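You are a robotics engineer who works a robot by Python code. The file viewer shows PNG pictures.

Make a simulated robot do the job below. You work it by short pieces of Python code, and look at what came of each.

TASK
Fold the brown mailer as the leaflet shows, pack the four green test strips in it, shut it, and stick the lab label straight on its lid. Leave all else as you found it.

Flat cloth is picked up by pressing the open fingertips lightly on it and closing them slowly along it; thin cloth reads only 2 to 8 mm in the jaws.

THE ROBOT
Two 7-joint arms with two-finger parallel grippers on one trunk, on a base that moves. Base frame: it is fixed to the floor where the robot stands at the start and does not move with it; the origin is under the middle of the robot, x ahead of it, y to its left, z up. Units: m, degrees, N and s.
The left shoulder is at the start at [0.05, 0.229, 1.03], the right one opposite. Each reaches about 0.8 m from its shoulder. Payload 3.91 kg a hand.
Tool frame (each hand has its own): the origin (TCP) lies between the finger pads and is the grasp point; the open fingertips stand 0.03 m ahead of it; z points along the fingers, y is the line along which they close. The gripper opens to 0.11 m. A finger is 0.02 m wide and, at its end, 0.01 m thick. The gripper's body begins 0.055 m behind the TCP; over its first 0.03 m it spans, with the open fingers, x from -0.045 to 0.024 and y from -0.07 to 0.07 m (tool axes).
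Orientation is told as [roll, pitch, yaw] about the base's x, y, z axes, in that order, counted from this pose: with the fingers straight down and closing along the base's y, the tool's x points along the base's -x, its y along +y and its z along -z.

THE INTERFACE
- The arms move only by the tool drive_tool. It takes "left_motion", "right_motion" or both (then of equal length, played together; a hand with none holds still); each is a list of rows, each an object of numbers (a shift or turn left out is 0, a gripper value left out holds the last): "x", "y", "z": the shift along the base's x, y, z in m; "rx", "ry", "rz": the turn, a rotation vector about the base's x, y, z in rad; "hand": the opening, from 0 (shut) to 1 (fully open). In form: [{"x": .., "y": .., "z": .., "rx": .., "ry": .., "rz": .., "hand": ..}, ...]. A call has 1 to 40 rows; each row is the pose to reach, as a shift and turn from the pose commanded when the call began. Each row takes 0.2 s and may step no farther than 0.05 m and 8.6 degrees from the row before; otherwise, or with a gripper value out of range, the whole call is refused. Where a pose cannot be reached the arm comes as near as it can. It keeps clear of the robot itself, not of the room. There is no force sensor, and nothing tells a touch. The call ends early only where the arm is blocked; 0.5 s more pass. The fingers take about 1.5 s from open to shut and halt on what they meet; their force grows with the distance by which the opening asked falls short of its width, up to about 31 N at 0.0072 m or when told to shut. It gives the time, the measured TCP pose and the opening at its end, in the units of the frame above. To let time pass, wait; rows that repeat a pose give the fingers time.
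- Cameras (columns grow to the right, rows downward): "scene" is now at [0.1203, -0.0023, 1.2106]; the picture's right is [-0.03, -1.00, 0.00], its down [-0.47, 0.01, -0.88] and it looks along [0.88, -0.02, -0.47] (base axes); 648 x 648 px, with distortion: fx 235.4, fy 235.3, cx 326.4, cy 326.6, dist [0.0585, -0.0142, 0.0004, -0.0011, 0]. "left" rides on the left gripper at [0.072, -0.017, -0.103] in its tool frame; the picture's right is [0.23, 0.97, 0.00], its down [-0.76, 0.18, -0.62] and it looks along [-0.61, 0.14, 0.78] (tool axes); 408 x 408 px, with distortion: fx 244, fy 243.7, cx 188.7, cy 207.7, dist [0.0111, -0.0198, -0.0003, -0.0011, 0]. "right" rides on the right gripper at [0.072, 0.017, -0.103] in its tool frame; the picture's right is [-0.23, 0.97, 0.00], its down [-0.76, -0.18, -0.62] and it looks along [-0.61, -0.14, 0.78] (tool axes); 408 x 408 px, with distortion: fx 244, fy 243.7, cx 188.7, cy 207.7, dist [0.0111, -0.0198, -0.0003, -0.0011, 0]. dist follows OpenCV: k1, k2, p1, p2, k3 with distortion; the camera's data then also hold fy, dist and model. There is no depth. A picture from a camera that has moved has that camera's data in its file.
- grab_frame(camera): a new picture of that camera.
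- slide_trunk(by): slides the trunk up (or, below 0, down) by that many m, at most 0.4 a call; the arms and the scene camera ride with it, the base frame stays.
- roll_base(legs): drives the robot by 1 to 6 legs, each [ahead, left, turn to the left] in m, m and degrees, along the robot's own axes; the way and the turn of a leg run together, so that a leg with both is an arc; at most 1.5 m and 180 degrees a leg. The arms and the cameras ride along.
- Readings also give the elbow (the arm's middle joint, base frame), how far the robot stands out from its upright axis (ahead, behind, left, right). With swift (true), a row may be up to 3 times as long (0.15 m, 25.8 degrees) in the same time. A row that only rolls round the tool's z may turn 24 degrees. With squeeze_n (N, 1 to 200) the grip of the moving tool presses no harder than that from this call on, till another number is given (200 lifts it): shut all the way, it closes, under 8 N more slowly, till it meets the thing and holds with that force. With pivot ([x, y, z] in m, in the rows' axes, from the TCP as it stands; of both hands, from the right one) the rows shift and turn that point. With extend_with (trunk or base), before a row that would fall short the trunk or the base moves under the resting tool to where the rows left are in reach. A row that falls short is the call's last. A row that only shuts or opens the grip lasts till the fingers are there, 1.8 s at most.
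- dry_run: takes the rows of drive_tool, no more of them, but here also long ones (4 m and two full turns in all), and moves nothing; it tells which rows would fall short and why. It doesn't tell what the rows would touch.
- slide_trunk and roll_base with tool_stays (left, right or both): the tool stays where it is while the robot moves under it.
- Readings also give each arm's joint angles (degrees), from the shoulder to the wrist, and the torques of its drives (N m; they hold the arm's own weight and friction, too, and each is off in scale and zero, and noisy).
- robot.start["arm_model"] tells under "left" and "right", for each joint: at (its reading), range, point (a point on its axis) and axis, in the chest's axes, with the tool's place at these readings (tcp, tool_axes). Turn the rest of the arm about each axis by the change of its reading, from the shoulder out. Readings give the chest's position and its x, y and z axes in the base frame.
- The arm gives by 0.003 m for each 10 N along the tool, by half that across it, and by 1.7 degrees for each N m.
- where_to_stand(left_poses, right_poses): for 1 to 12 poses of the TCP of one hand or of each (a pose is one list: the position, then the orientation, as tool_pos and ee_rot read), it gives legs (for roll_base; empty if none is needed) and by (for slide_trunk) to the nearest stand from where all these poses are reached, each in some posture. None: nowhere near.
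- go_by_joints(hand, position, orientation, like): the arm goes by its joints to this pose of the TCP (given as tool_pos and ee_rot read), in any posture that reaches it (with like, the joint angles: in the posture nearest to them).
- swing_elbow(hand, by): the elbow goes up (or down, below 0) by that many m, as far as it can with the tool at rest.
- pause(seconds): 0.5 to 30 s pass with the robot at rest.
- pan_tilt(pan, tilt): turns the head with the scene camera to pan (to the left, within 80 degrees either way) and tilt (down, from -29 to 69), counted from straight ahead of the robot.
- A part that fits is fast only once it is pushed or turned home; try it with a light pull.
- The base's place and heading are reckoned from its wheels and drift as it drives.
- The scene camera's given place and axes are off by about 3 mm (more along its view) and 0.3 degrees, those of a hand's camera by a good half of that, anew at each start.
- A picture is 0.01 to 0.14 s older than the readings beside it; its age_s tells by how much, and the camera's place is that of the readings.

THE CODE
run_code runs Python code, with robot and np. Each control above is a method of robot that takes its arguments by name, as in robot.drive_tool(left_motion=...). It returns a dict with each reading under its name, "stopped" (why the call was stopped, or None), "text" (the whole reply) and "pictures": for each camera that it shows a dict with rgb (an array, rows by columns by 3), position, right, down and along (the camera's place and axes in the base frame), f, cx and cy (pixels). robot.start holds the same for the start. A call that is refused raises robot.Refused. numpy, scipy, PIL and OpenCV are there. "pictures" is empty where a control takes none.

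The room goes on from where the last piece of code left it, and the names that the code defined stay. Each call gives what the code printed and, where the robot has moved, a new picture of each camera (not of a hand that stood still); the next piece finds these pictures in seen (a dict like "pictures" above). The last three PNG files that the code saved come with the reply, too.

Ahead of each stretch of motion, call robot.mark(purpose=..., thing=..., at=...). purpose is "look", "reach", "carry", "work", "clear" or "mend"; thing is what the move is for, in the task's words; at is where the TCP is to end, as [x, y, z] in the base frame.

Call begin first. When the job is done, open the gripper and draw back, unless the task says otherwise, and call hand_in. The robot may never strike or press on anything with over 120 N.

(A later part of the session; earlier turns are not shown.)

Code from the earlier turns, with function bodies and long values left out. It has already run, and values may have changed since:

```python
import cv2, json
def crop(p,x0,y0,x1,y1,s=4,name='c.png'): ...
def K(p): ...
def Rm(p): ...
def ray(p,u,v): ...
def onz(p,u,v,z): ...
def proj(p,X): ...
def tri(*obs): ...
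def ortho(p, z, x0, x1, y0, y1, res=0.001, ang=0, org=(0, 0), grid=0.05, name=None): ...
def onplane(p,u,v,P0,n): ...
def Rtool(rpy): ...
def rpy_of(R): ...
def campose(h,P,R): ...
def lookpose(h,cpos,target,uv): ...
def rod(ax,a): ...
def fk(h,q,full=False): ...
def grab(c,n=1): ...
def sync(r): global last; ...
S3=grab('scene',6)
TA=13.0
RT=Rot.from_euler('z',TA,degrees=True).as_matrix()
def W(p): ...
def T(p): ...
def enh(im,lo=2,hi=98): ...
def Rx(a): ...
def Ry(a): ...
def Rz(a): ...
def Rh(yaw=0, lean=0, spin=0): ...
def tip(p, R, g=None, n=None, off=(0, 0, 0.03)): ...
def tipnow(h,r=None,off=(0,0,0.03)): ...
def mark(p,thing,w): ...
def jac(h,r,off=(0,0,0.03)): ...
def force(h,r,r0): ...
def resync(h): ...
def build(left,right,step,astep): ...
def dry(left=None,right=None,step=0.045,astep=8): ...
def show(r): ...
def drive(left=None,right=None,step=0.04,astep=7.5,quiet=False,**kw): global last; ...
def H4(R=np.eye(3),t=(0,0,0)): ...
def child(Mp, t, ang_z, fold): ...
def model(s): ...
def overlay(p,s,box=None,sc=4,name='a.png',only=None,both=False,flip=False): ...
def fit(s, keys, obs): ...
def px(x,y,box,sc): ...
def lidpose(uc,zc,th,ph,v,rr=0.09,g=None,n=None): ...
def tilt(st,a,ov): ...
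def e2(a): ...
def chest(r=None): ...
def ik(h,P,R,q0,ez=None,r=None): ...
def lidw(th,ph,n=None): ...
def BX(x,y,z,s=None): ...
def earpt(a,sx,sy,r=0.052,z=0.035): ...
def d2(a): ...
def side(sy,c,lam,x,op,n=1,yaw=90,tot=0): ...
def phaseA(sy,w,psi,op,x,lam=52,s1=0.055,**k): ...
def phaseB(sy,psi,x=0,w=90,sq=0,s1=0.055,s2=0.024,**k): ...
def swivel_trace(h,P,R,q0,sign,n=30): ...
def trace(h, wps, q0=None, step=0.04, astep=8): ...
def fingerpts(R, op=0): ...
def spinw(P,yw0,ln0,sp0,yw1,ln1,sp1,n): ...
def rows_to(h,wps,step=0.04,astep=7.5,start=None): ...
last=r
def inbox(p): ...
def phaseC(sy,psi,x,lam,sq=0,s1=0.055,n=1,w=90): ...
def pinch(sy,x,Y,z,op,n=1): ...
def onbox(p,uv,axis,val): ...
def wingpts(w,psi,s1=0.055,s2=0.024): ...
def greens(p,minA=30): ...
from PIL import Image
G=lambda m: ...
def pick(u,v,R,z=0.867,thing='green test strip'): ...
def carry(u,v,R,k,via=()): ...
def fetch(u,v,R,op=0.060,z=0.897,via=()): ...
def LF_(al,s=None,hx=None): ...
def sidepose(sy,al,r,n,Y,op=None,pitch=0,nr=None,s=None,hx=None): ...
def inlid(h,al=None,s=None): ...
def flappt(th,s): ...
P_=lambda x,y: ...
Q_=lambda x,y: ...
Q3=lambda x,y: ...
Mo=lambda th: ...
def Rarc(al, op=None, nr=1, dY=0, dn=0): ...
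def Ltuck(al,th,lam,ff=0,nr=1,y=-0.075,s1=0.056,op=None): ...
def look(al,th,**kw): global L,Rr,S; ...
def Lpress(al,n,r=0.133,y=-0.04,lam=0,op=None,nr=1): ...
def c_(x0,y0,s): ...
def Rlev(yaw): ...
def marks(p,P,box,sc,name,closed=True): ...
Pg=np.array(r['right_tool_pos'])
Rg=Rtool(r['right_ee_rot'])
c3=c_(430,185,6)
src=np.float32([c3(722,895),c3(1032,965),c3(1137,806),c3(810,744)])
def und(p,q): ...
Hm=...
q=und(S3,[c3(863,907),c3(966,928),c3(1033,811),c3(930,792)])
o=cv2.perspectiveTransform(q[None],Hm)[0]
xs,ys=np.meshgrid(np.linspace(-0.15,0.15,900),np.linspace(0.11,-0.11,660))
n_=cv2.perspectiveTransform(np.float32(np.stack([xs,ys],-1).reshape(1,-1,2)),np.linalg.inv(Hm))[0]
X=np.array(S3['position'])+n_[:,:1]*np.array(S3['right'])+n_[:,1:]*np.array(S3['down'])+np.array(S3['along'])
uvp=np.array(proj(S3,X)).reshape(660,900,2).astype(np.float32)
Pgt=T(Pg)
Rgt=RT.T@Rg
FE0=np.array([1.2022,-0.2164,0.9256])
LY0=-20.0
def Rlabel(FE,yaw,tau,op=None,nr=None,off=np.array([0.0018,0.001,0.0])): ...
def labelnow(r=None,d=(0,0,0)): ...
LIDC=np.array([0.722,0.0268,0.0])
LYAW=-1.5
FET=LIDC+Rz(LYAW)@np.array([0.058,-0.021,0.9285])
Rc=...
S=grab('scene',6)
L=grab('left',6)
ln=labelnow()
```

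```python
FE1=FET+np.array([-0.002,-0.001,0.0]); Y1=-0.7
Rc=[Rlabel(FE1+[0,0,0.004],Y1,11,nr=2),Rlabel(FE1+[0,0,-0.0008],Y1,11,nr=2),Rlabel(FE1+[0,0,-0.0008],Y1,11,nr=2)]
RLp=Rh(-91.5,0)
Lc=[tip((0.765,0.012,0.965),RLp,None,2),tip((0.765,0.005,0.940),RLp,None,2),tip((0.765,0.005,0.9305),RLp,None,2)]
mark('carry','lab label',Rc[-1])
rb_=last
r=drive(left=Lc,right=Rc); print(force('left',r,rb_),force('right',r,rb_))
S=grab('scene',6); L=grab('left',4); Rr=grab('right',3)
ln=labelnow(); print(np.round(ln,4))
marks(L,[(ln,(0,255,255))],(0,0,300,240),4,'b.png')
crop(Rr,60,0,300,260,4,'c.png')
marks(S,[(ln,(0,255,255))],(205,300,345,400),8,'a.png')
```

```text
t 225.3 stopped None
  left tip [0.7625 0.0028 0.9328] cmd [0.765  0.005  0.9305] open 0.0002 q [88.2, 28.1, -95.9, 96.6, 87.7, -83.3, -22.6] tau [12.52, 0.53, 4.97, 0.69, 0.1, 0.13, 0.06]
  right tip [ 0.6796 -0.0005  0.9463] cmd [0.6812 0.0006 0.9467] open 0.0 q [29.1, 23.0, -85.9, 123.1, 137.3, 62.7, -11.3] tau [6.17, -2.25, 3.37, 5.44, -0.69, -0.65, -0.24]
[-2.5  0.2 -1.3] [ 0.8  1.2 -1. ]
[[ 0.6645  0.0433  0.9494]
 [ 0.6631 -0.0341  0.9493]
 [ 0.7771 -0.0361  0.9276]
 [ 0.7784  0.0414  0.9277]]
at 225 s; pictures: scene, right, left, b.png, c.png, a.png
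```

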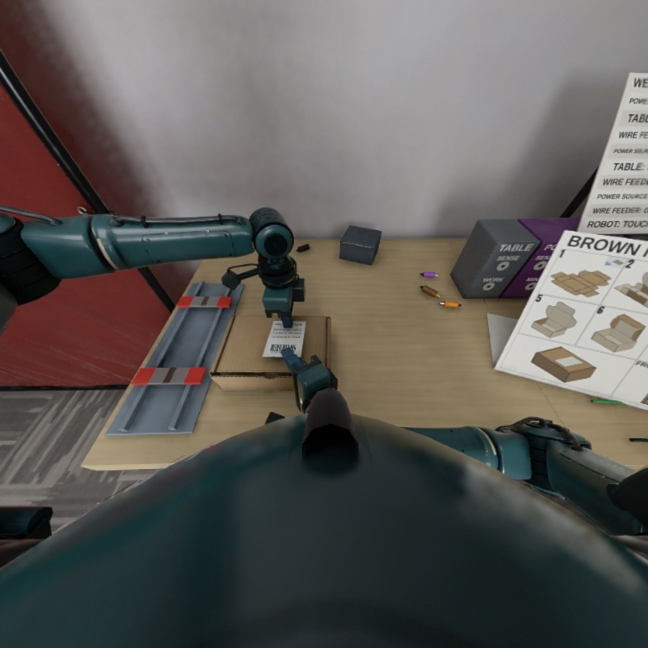

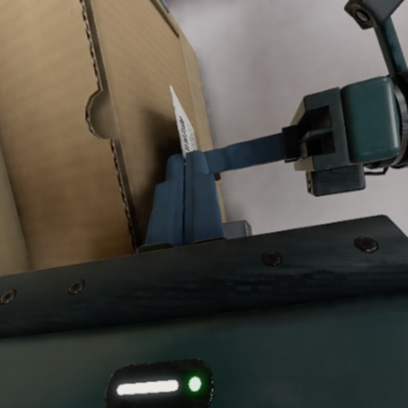

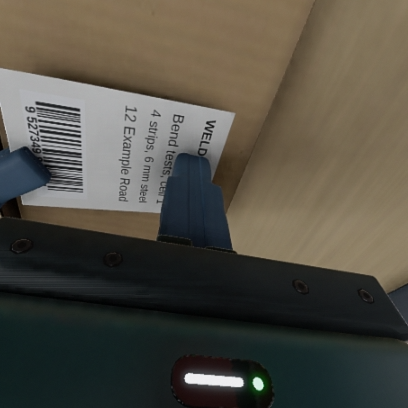

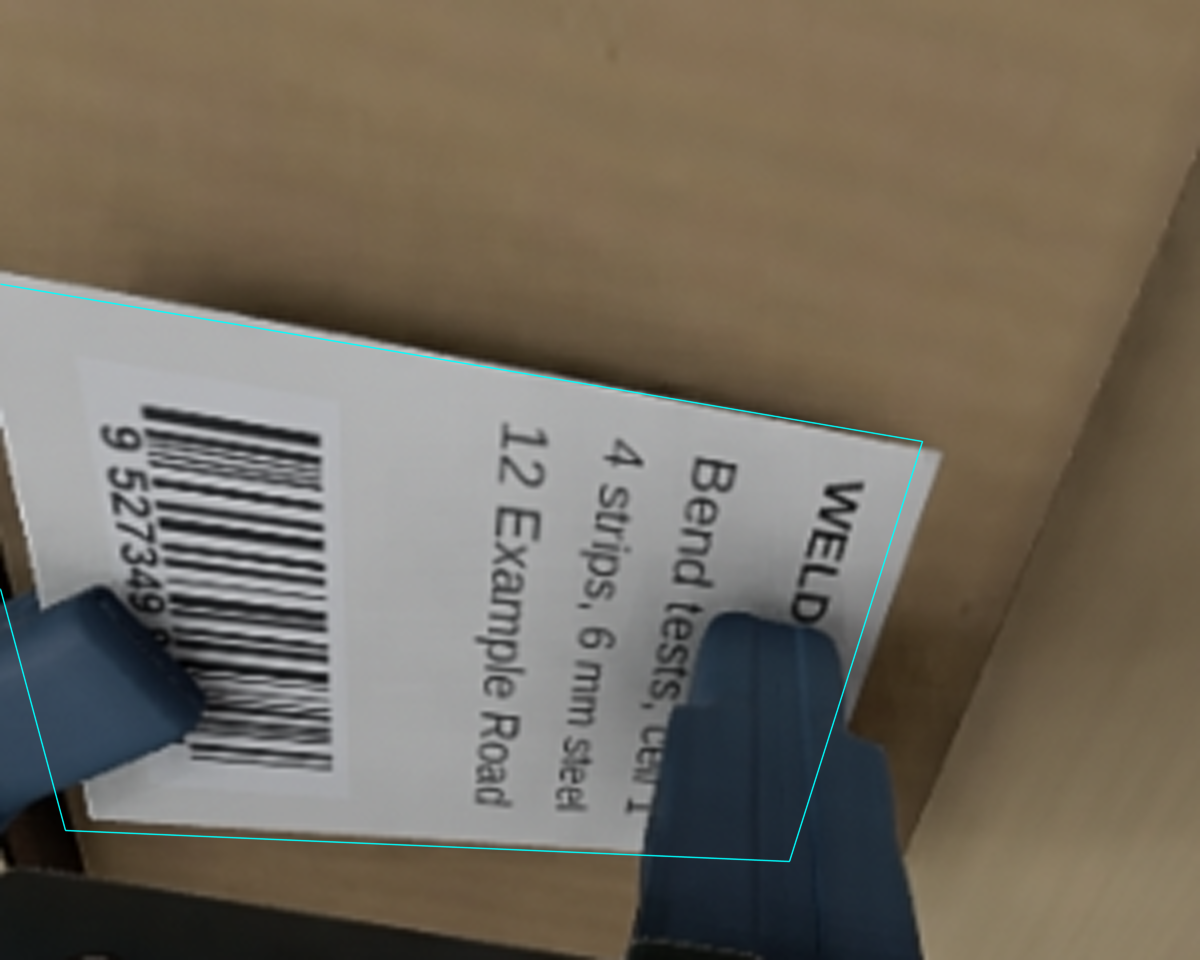

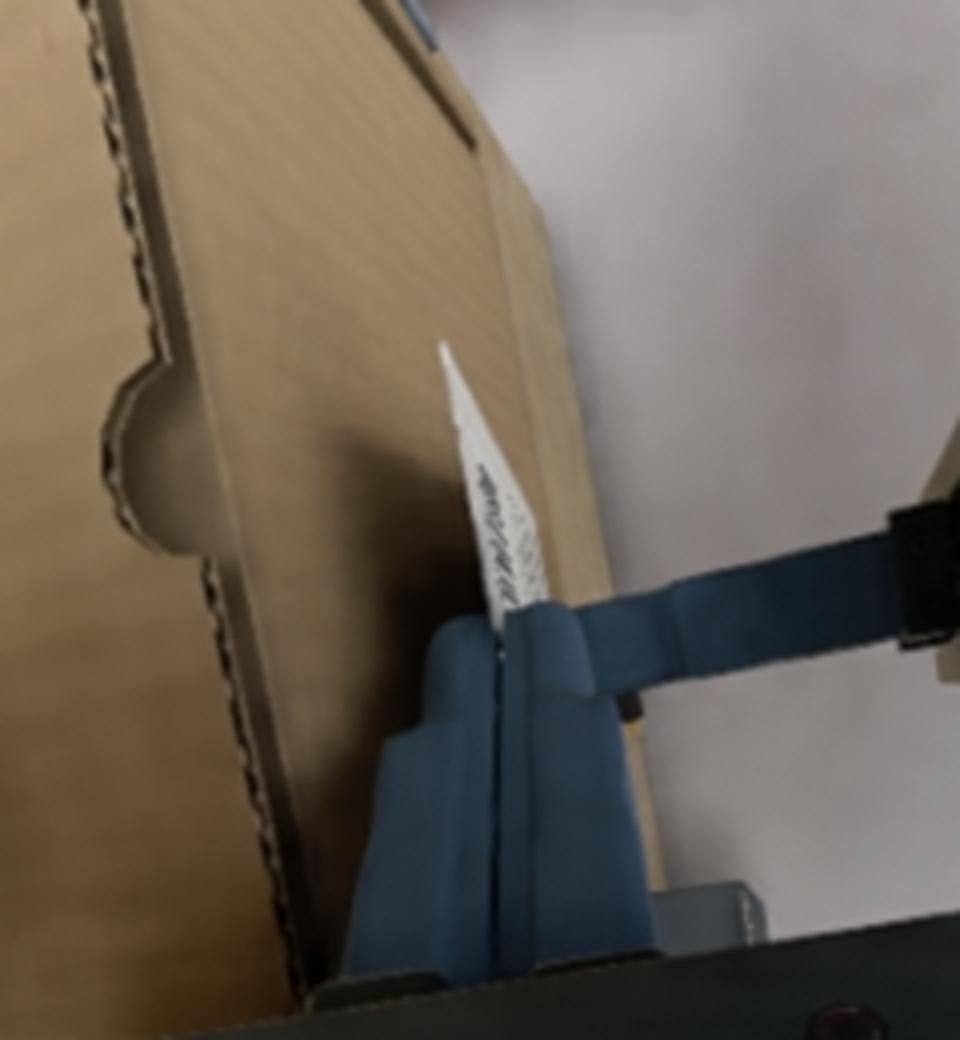

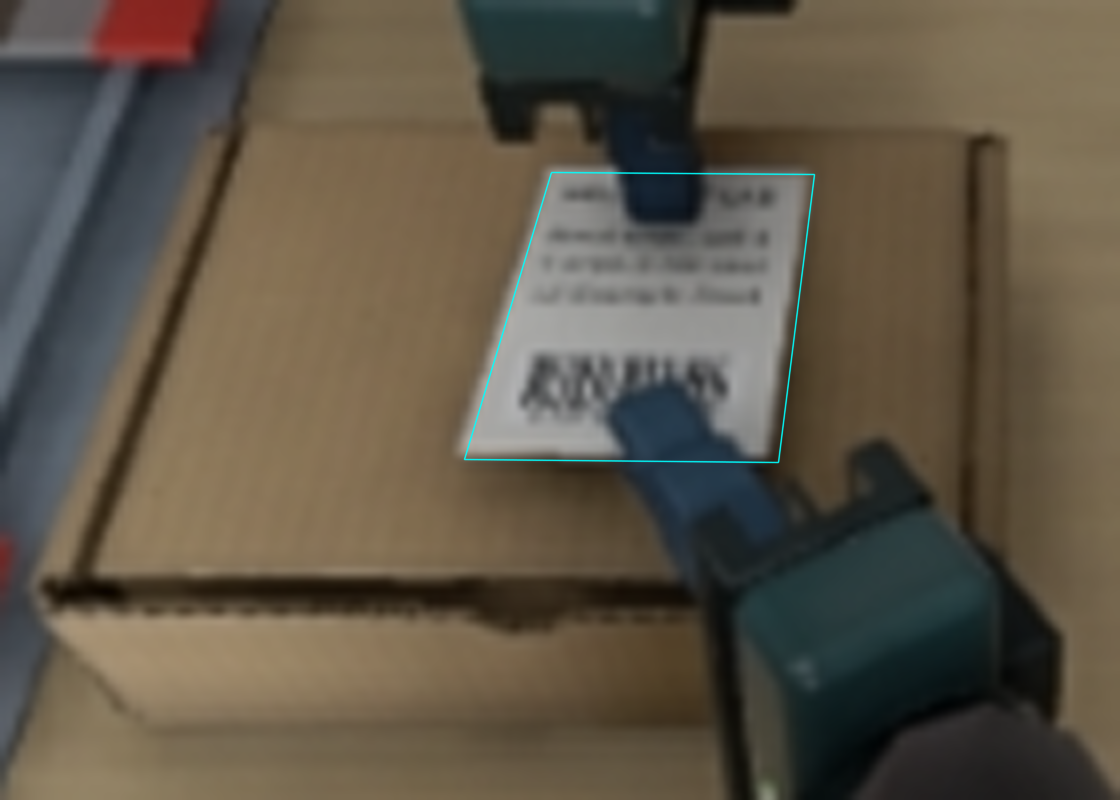

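```python
cL=c_(0,0,4)
def edge(p,a,b,half=3,n=40):
    # sub-pixel edge between two rough picture points
    g=cv2.GaussianBlur(p['rgb'].astype(np.float32).mean(2),(0,0),0.6)
    a=np.array(a);b=np.array(b);d=(b-a)/np.linalg.norm(b-a);nn=np.array([-d[1],d[0]]);out=[]
    ts=np.linspace(-half,half,41)
    for f in np.linspace(0.04,0.96,n):
        q=(a+f*(b-a))[None]+ts[:,None]*nn
        v=cv2.remap(g,q[None,:,0].astype(np.float32),q[None,:,1].astype(np.float32),cv2.INTER_CUBIC)[0]
        gr=np.abs(np.gradient(v)); k=gr.argmax(); w=np.clip(gr-0.6*gr[k],0,None)*(abs(ts-ts[k])<1.5)
        out.append(a+f*(b-a)+nn*(w@ts/w.sum()))
    return out
def online(p,q,P0,N):
    o=[]
    for x in q:
        c,d=ray(p,*x); c=T(np.array(c)); d=RT.T@np.array(d); o.append(c+d*((P0-c)@N)/(d@N))
    o=np.array(o); m=o.mean(0); v=np.linalg.svd(o-m)[2][0]
    a=np.degrees(np.arctan2(v[1],v[0])); a=(a+45)%90-45
    return np.round(m,4),round(a,2)
Nz=np.array([0,0,1.]); Nl=np.cross(ln[1]-ln[0],ln[3]-ln[0]); Nl/=np.linalg.norm(Nl)
print('lid back',online(L,edge(L,cL(1195,160),cL(912,840)),np.array([0,0,0.9285]),Nz))
print('label far',online(L,edge(L,cL(941,456),cL(853,720)),ln[3],Nl))
print('label left',online(L,edge(L,cL(5,271),cL(935,451)),ln[3],Nl))
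print('label right',online(L,edge(L,cL(92,820),cL(640,850)),ln[3],Nl))
```

```text
lid back (array([0.7985, 0.0344, 0.9285]), np.float64(-0.89))
label far (array([0.781 , 0.0193, 0.9271]), np.float64(-1.76))
label left (array([0.722 , 0.0426, 0.9384]), np.float64(-2.03))
label right (array([ 0.7061, -0.0333,  0.9411]), np.float64(-2.16))
at 225 s; pictures: none, as the robot has not moved
```

```python
back=Rz(Y1)@Ry(11)@np.array([-1.,0,0])
Lc=[tip((0.765,0.005,0.9285),RLp,None,1),tip((0.765,0.005,0.9285),RLp,None,1),tip((0.765,0.005,0.928),RLp,None,3),tip((0.765,0.005,0.925),RLp,None,2)]
Rc=[Rlabel(FE1+[0,0,-0.0008],Y1,11,nr=1),Rlabel(FE1+[0,0,0.0],Y1,11,op=0.005,nr=1),Rlabel(FE1+0.028*back,Y1,11,op=0.005,nr=3),Rlabel(FE1+0.05*back+[0,-0.03,0.012],Y1,11,op=0.005,nr=2)]
dry(right=Rc)
mark('clear','lab label',Rc[-1])
r=drive(left=Lc,right=Rc); print(force('left',r,rb_))
S=grab('scene',6); L=grab('left',4); Rr=grab('right',3)
crop(L,0,0,300,240,4,'b.png')
crop(Rr,0,0,300,260,4,'c.png')
crop(S,205,300,345,400,8,'a.png')
```

```text
7 every row is in reach
t 227.3 stopped None
  left tip [0.7627 0.0035 0.927 ] cmd [0.765 0.005 0.925] open 0.0002 q [87.7, 28.0, -96.1, 96.4, 87.1, -82.9, -22.7] tau [12.54, 0.26, 4.64, 0.13, -0.18, 0.17, 0.05]
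  right tip [ 0.6305 -0.0284  0.9684] cmd [ 0.6321 -0.0288  0.9691] open 0.0038 q [24.8, 28.0, -88.8, 134.6, 133.3, 67.6, -15.2] tau [5.18, -1.59, 2.9, 5.69, -0.78, -0.61, -0.18]
[-0.9 -0.4 -2.7]
at 227 s; pictures: scene, right, left, b.png, c.png, a.png
```

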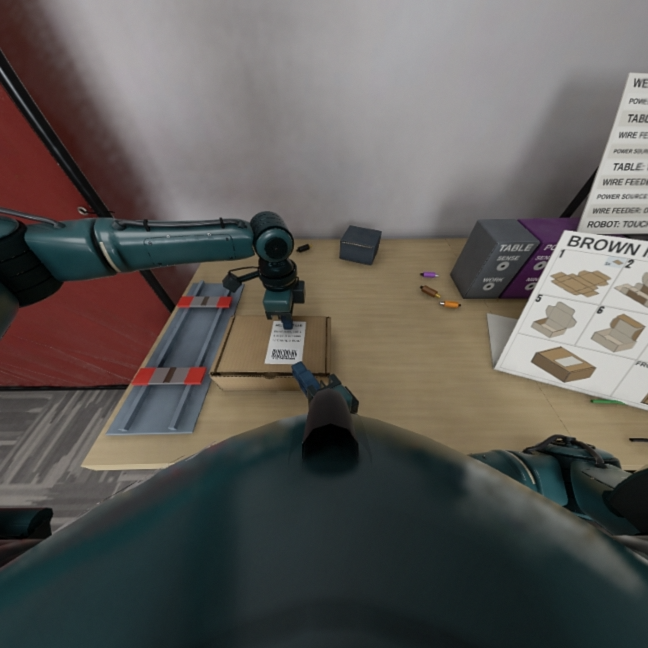

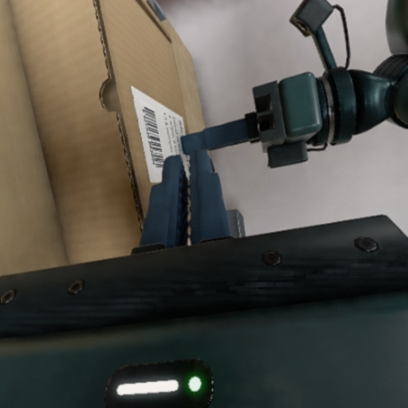

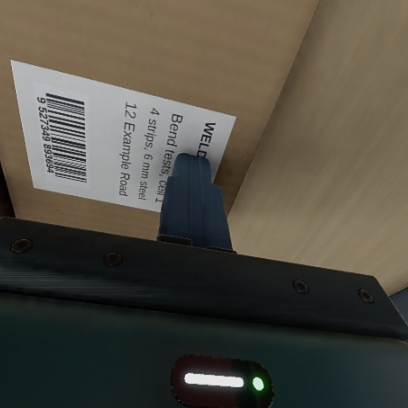

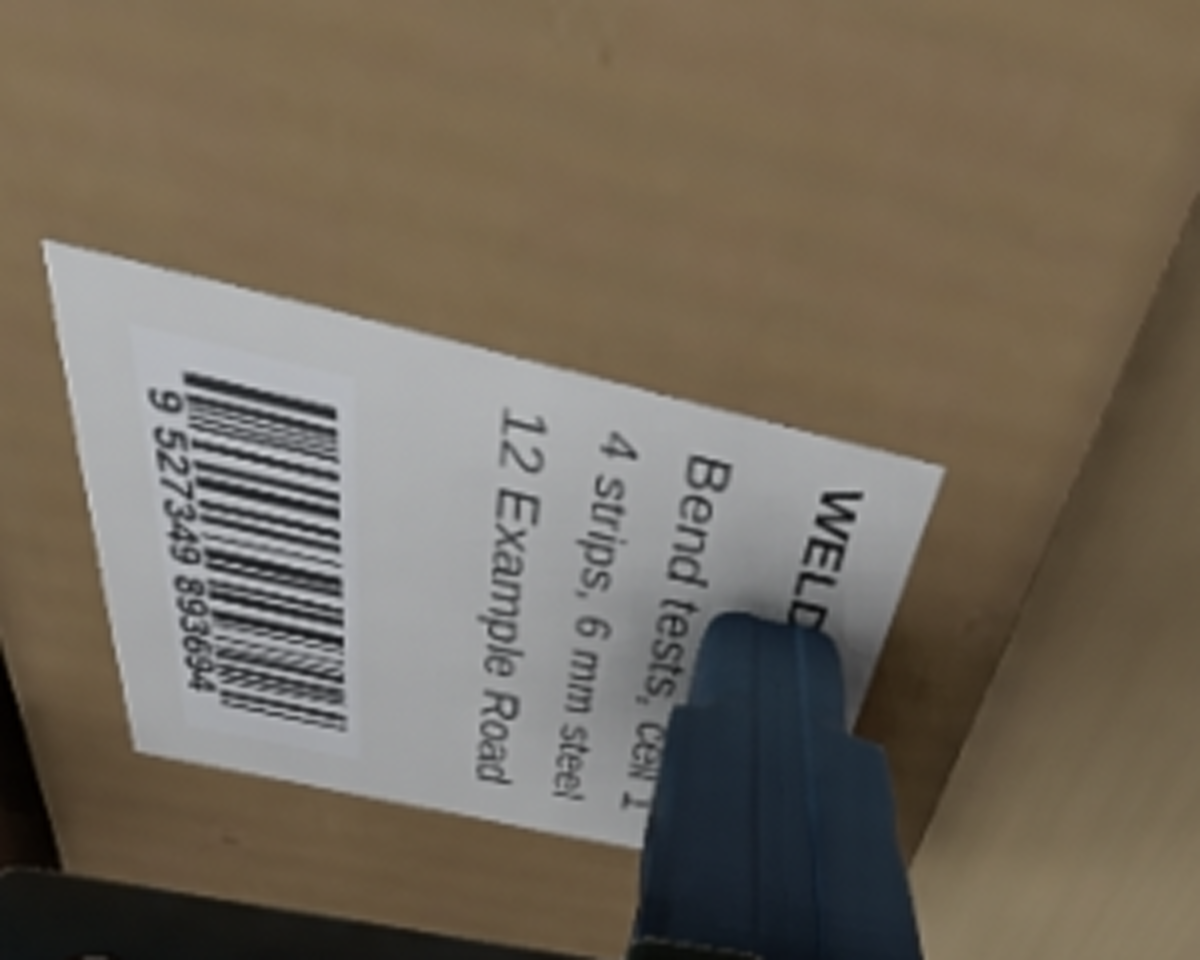

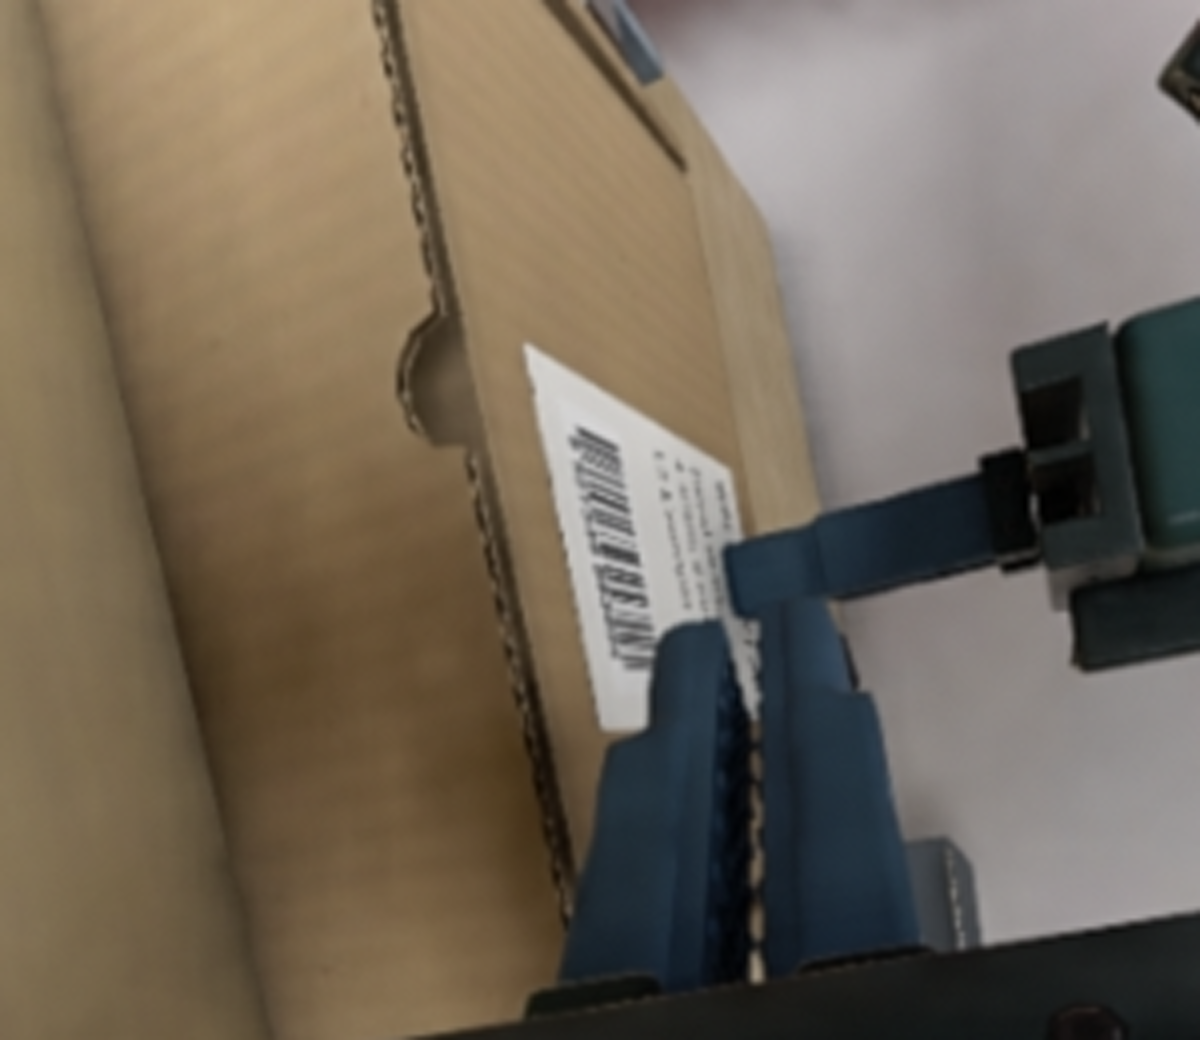

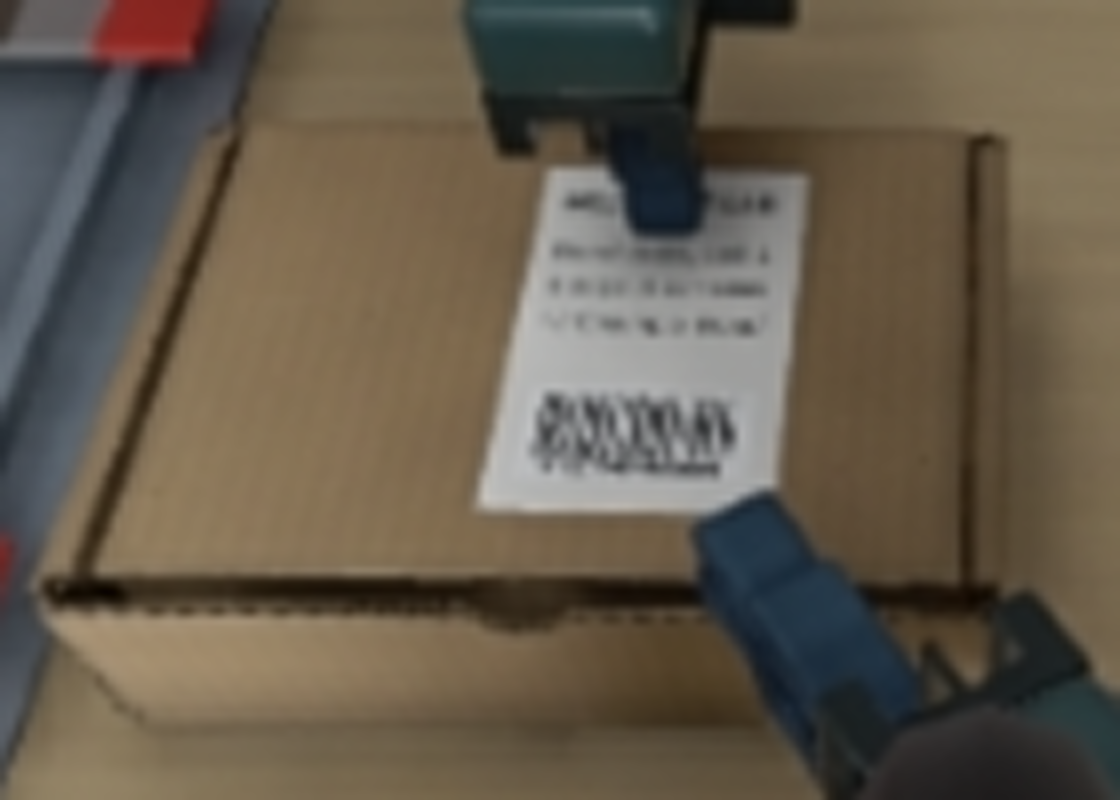

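```python
Nlid=np.array([-0.028,0,1.]); Nlid/=np.linalg.norm(Nlid); P0=np.array([0.7627,0,0.9268])
def report(L,E):
    for k,(a,b) in E.items(): print(k,online(L,edge(L,cL(*a),cL(*b)),P0,Nlid))
report(L,{'lid back':((1195,200),(915,850)),'label far':((944,472),(858,725)),'label near':((44,245),(134,745)),'label left':((48,241),(940,467)),'label right':((140,751),(636,848)),'lid front':((2,650),(60,860))})
ortho(S,0.9265,0.62,0.82,-0.11,0.16,res=0.00025,ang=TA,name='a.png',grid=0.02)
```

```text
lid back (array([0.7989, 0.032 , 0.9278]), np.float64(-0.83))
label far (array([0.7808, 0.0196, 0.9273]), np.float64(-1.83))
label near (array([0.6658, 0.0091, 0.9241]), np.float64(-2.0))
label left (array([0.7223, 0.0413, 0.9257]), np.float64(-1.76))
label right (array([ 0.7062, -0.0347,  0.9252]), np.float64(-1.65))
lid front (array([ 0.6468, -0.0387,  0.9236]), np.float64(-1.33))
at 227 s; pictures: a.png
```

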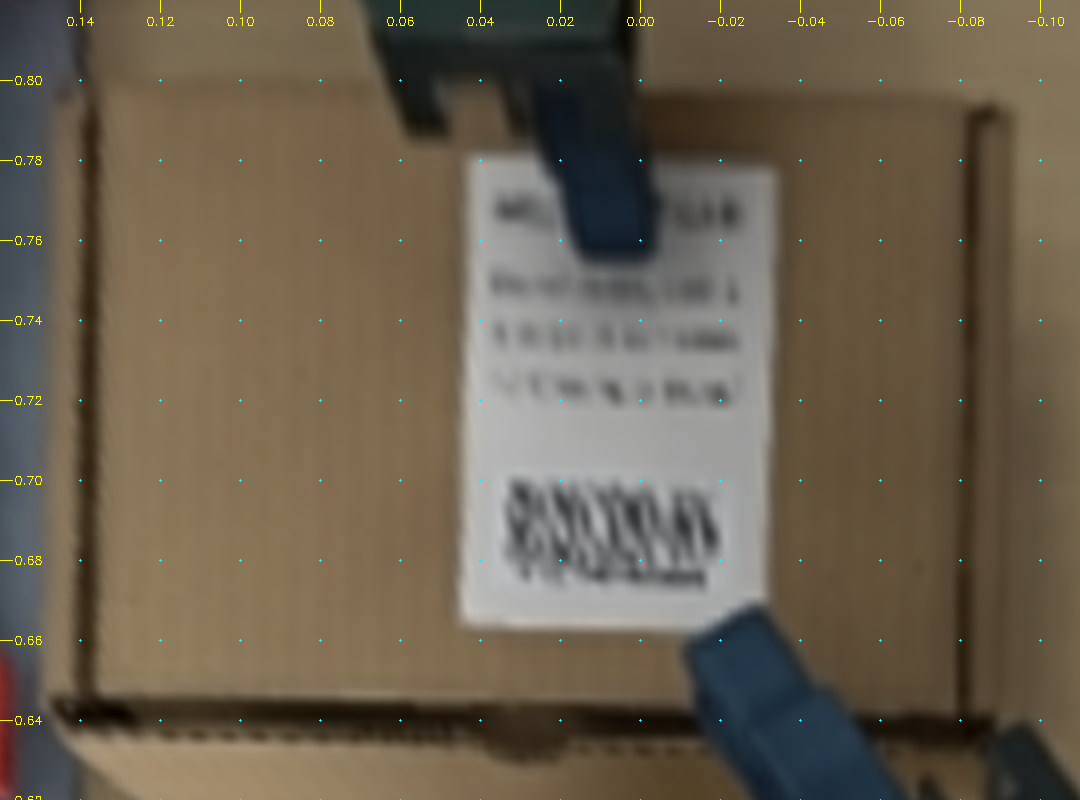

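```python
zl=lambda u: 0.9268+0.028*(u-0.7627)
Lc=[tip((0.765,0.005,zl(0.763)-0.006),RLp,None,1),tip((0.765,0.005,zl(0.763)-0.006),RLp,None,2),tip((0.760,0.005,0.934),RLp,None,1),tip((0.728,0.006,0.934),RLp,None,1),tip((0.725,0.006,zl(0.723)-0.006),RLp,None,2),tip((0.725,0.006,zl(0.723)-0.006),RLp,None,2)]
Rc=[tip((0.60,-0.13,1.0),Ry(14)@Rlev(42),G(0.03),4),tip((0.61,-0.22,1.04),Ry(18)@Rlev(50),G(0.06),5)]
dry(right=Rc)
mark('work','lab label',Lc[-1])
r=drive(left=Lc,right=Rc); print(force('left',r,rb_),T(r['right_elbow']))
S=grab('scene',6); L=grab('left',4); Sp0,Lp0=S,L
ortho(L,0.9257,0.62,0.82,-0.11,0.16,res=0.00025,ang=TA,name='a.png',grid=0.02)
```

```text
9 right hand would fall short: row 1, 2, 3, 4, 5, 6, 7, 8, 9 (row 1: the arm would meet the robot's body; short by 0.029 m and 3.0 degrees; the last pose is in reach with the trunk moved by -0.3 m; with extend_with the robot looks for a place from which the rows are in reach)
Traceback (most recent call last):
  File "code130", line 7, in <module>
    r=drive(left=Lc,right=Rc); print(force('left',r,rb_),T(r['right_elbow']))
  File "code17", line 21, in drive
    if 'every row is in reach' not in t and 'extend_with' not in kw: raise RuntimeError('dry run: '+t)
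                                                                     ^^^^^^^^^^^^^^^^^^^^^^^^^^^^^^^^^
RuntimeError: dry run: right hand would fall short: row 1, 2, 3, 4, 5, 6, 7, 8, 9 (row 1: the arm would meet the robot's body; short by 0.029 m and 3.0 degrees; the last pose is in reach with the trunk moved by -0.3 m; with extend_with the robot looks for a place from which the rows are in reach)
at 227 s; pictures: scene
```

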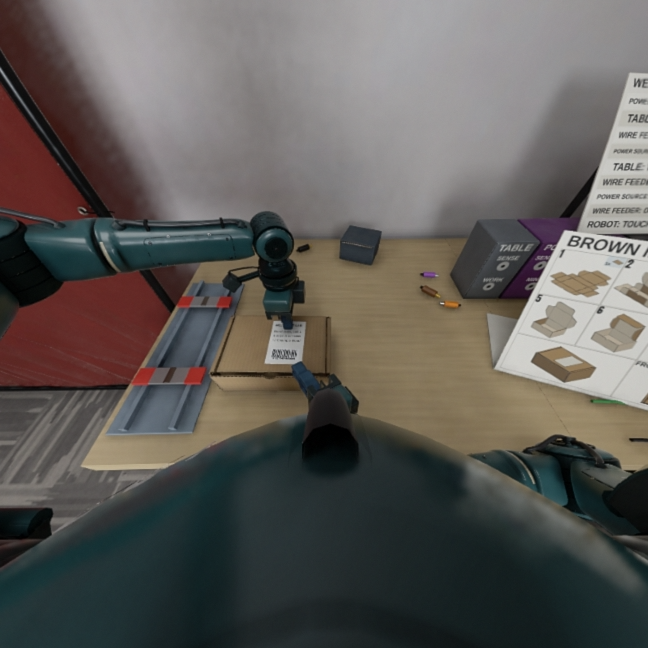

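```python
Rc=[tip((0.655,-0.11,0.985),Ry(11)@Rlev(42),G(0.03),4),tip((0.68,-0.20,1.01),Ry(11)@Rlev(55),G(0.06),5)]
mark('work','lab label',Lc[-1])
r=drive(left=Lc,right=Rc); print(force('left',r,rb_),T(r['right_elbow']))
S=grab('scene',6); L=grab('left',4); Sp0,Lp0=S,L
ortho(L,0.9257,0.62,0.82,-0.11,0.16,res=0.00025,ang=TA,name='a.png',grid=0.02)
```

```text
t 229.6 stopped None
  left tip [0.7236 0.0041 0.9255] cmd [0.725  0.006  0.9197] open 0.0002 q [87.1, 30.9, -96.1, 105.9, 85.1, -83.3, -15.7] tau [8.03, -1.18, 2.43, 0.41, 0.2, 0.73, 0.04]
  right tip [ 0.6775 -0.2013  1.0115] cmd [ 0.68 -0.2   1.01] open 0.06 q [29.5, 80.0, -66.5, 135.0, 67.9, 12.0, 88.0] tau [4.93, 5.19, 4.54, 3.74, 0.19, 0.68, -0.27]
[ -1.6  -4.4 -13.7] [ 0.392  -0.6109  1.1362]
at 230 s; pictures: scene, right, left, a.png
```

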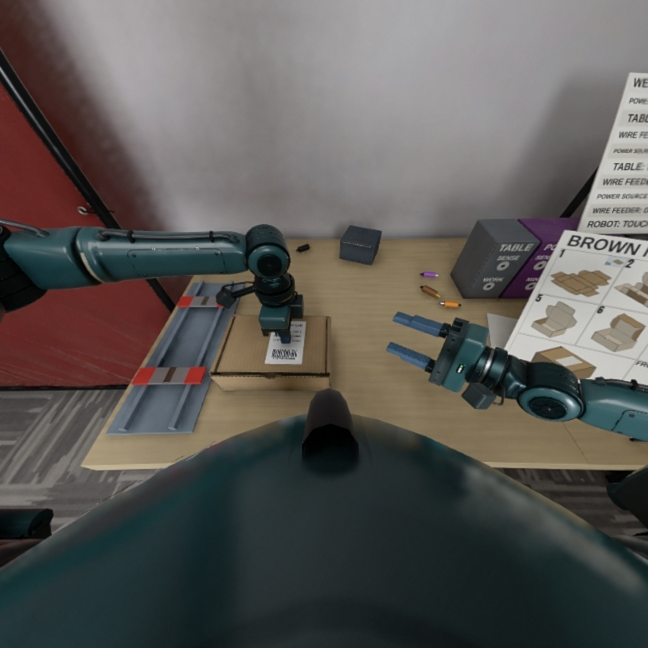

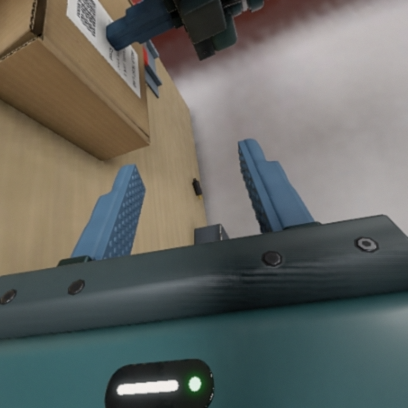

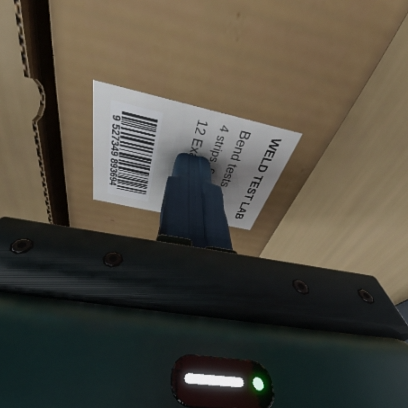

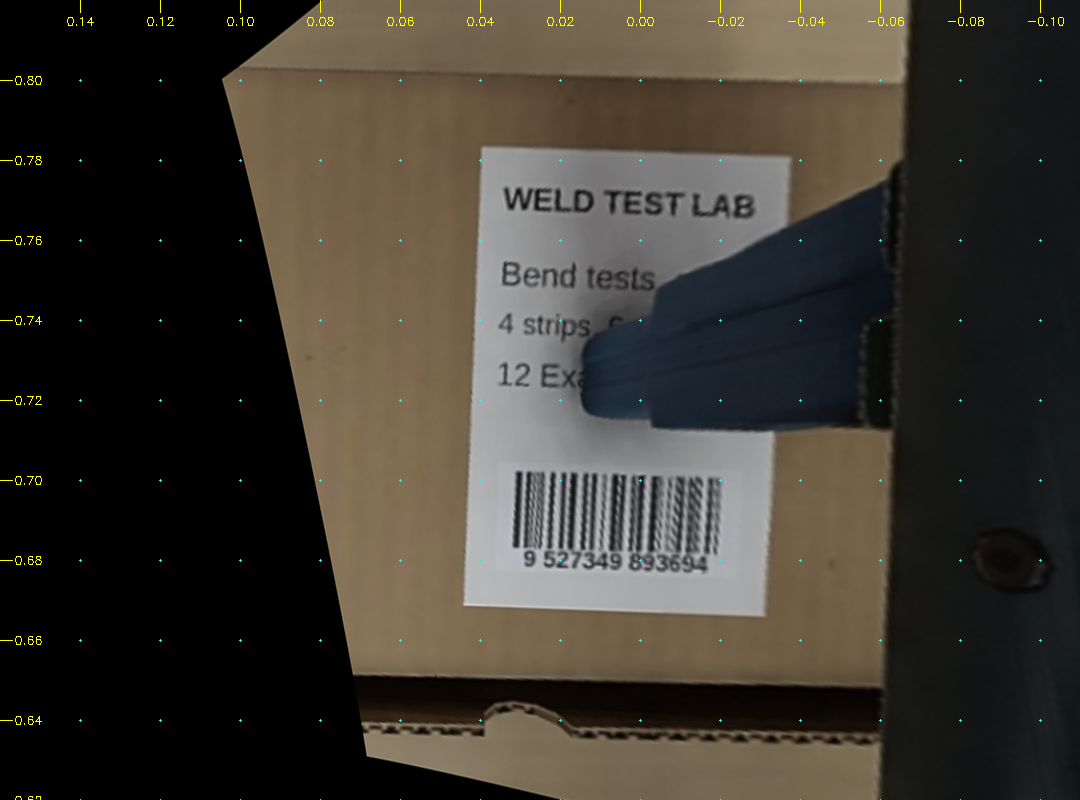

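```python
w=tip((0.715,0.006,zl(0.715)-0.0035),RLp,None,2); mark('work','lab label',w)
r=drive(left=[w]); print(force('left',r,rb_))
L=grab('left',4)
ortho(L,0.9257,0.62,0.82,-0.11,0.16,res=0.00025,ang=TA,name='a.png',grid=0.02)
```

```text
t 230.5 stopped None
  left tip [0.7141 0.003  0.926 ] cmd [0.715 0.006 0.922] open 0.0002 q [86.2, 31.3, -96.1, 108.1, 83.8, -83.0, -13.9] tau [8.65, 0.0, 2.29, 1.85, 1.13, -0.23, 0.07]
  right tip [ 0.6773 -0.2012  1.0093] cmd [ 0.68 -0.2   1.01] open 0.06 q [27.2, 79.1, -65.3, 134.2, 66.2, 12.4, 88.6] tau [6.04, 6.87, 4.84, 4.01, 0.12, 0.69, -0.24]
[-7.3  0.4 -8. ]
at 230 s; pictures: scene, left, a.png
```

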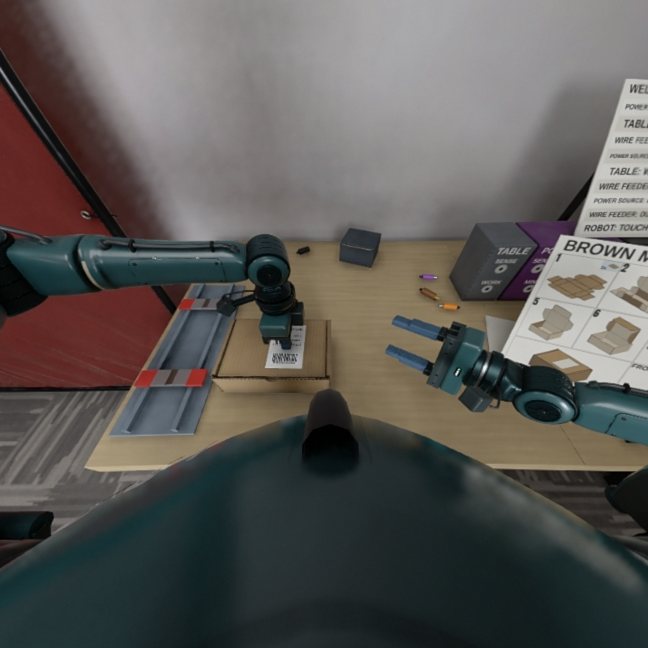

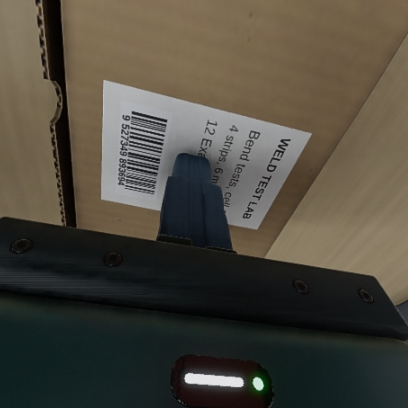

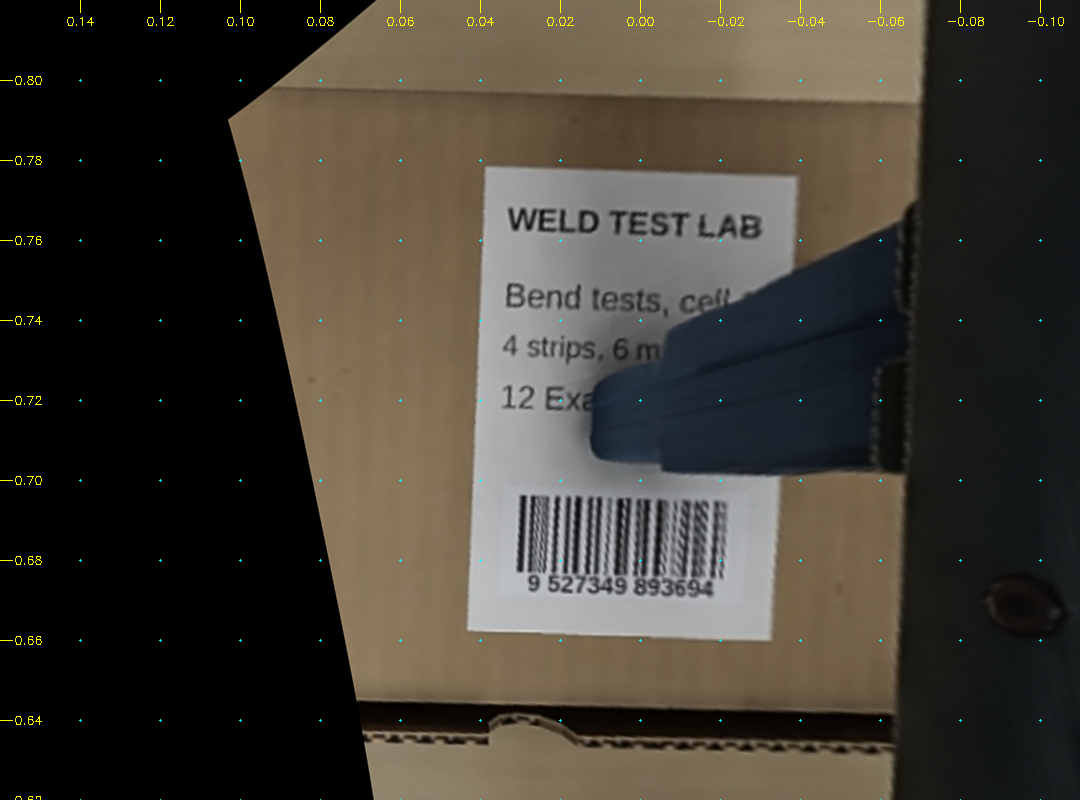

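```python
Lc=[tip((0.713,0.006,0.933),RLp,None,1),tip((0.682,0.007,0.932),RLp,None,1),tip((0.679,0.007,zl(0.677)-0.0055),RLp,None,2),tip((0.679,0.007,zl(0.677)-0.0055),RLp,None,2)]
mark('work','lab label',Lc[-1])
r=drive(left=Lc); print(force('left',r,rb_))
Lc=[tip((0.679,0.01,0.955),RLp,G(0.005),2),tip((0.67,0.07,1.02),Rh(-90,0),G(0.06),3),tip((0.66,0.16,1.06),Rh(-88,0),G(0.11),3)]
Rc=[tip((0.68,-0.20,1.01),Ry(11)@Rlev(55),G(0.11),8)]
mark('clear','brown mailer',Lc[-1])
r=drive(left=Lc,right=Rc)
S=grab('scene',8); L=grab('left',4); Rr=grab('right',4)
ortho(S,0.926,0.61,0.82,-0.11,0.16,res=0.00025,ang=TA,name='a.png',grid=0.02)
Image.fromarray(cv2.resize(S['rgb'][190:480,70:648],None,fx=3,fy=3,interpolation=cv2.INTER_CUBIC)).save('b.png')
crop(Rr,0,0,220,200,5,'c.png')
```

```text
t 231.8 stopped None
  left tip [0.6789 0.0056 0.924 ] cmd [0.679  0.007  0.9189] open 0.0002 q [85.5, 33.2, -97.0, 115.7, 82.1, -82.9, -8.0] tau [8.62, -0.48, 2.26, 0.81, 0.25, 0.23, 0.06]
  right tip [ 0.6777 -0.201   1.0114] cmd [ 0.68 -0.2   1.01] open 0.06 q [27.1, 78.9, -65.6, 133.9, 65.8, 12.6, 88.7] tau [5.11, 5.33, 4.47, 3.72, 0.09, 0.61, -0.22]
[ -3.8  -2.  -11.8]
t 233.9 stopped None
  left tip [0.6564 0.1581 1.0608] cmd [0.66 0.16 1.06] open 0.1097 q [99.8, 63.9, -85.2, 126.4, 101.6, -98.2, -24.4] tau [9.63, -0.88, 4.77, -1.03, -0.19, -0.06, 0.05]
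  right tip [ 0.6781 -0.2013  1.011 ] cmd [ 0.68 -0.2   1.01] open 0.1102 q [27.1, 79.1, -65.4, 134.1, 66.1, 12.5, 88.6] tau [4.93, 5.41, 4.59, 3.77, 0.12, 0.61, -0.25]
at 234 s; pictures: scene, right, left, a.png, b.png, c.png
```

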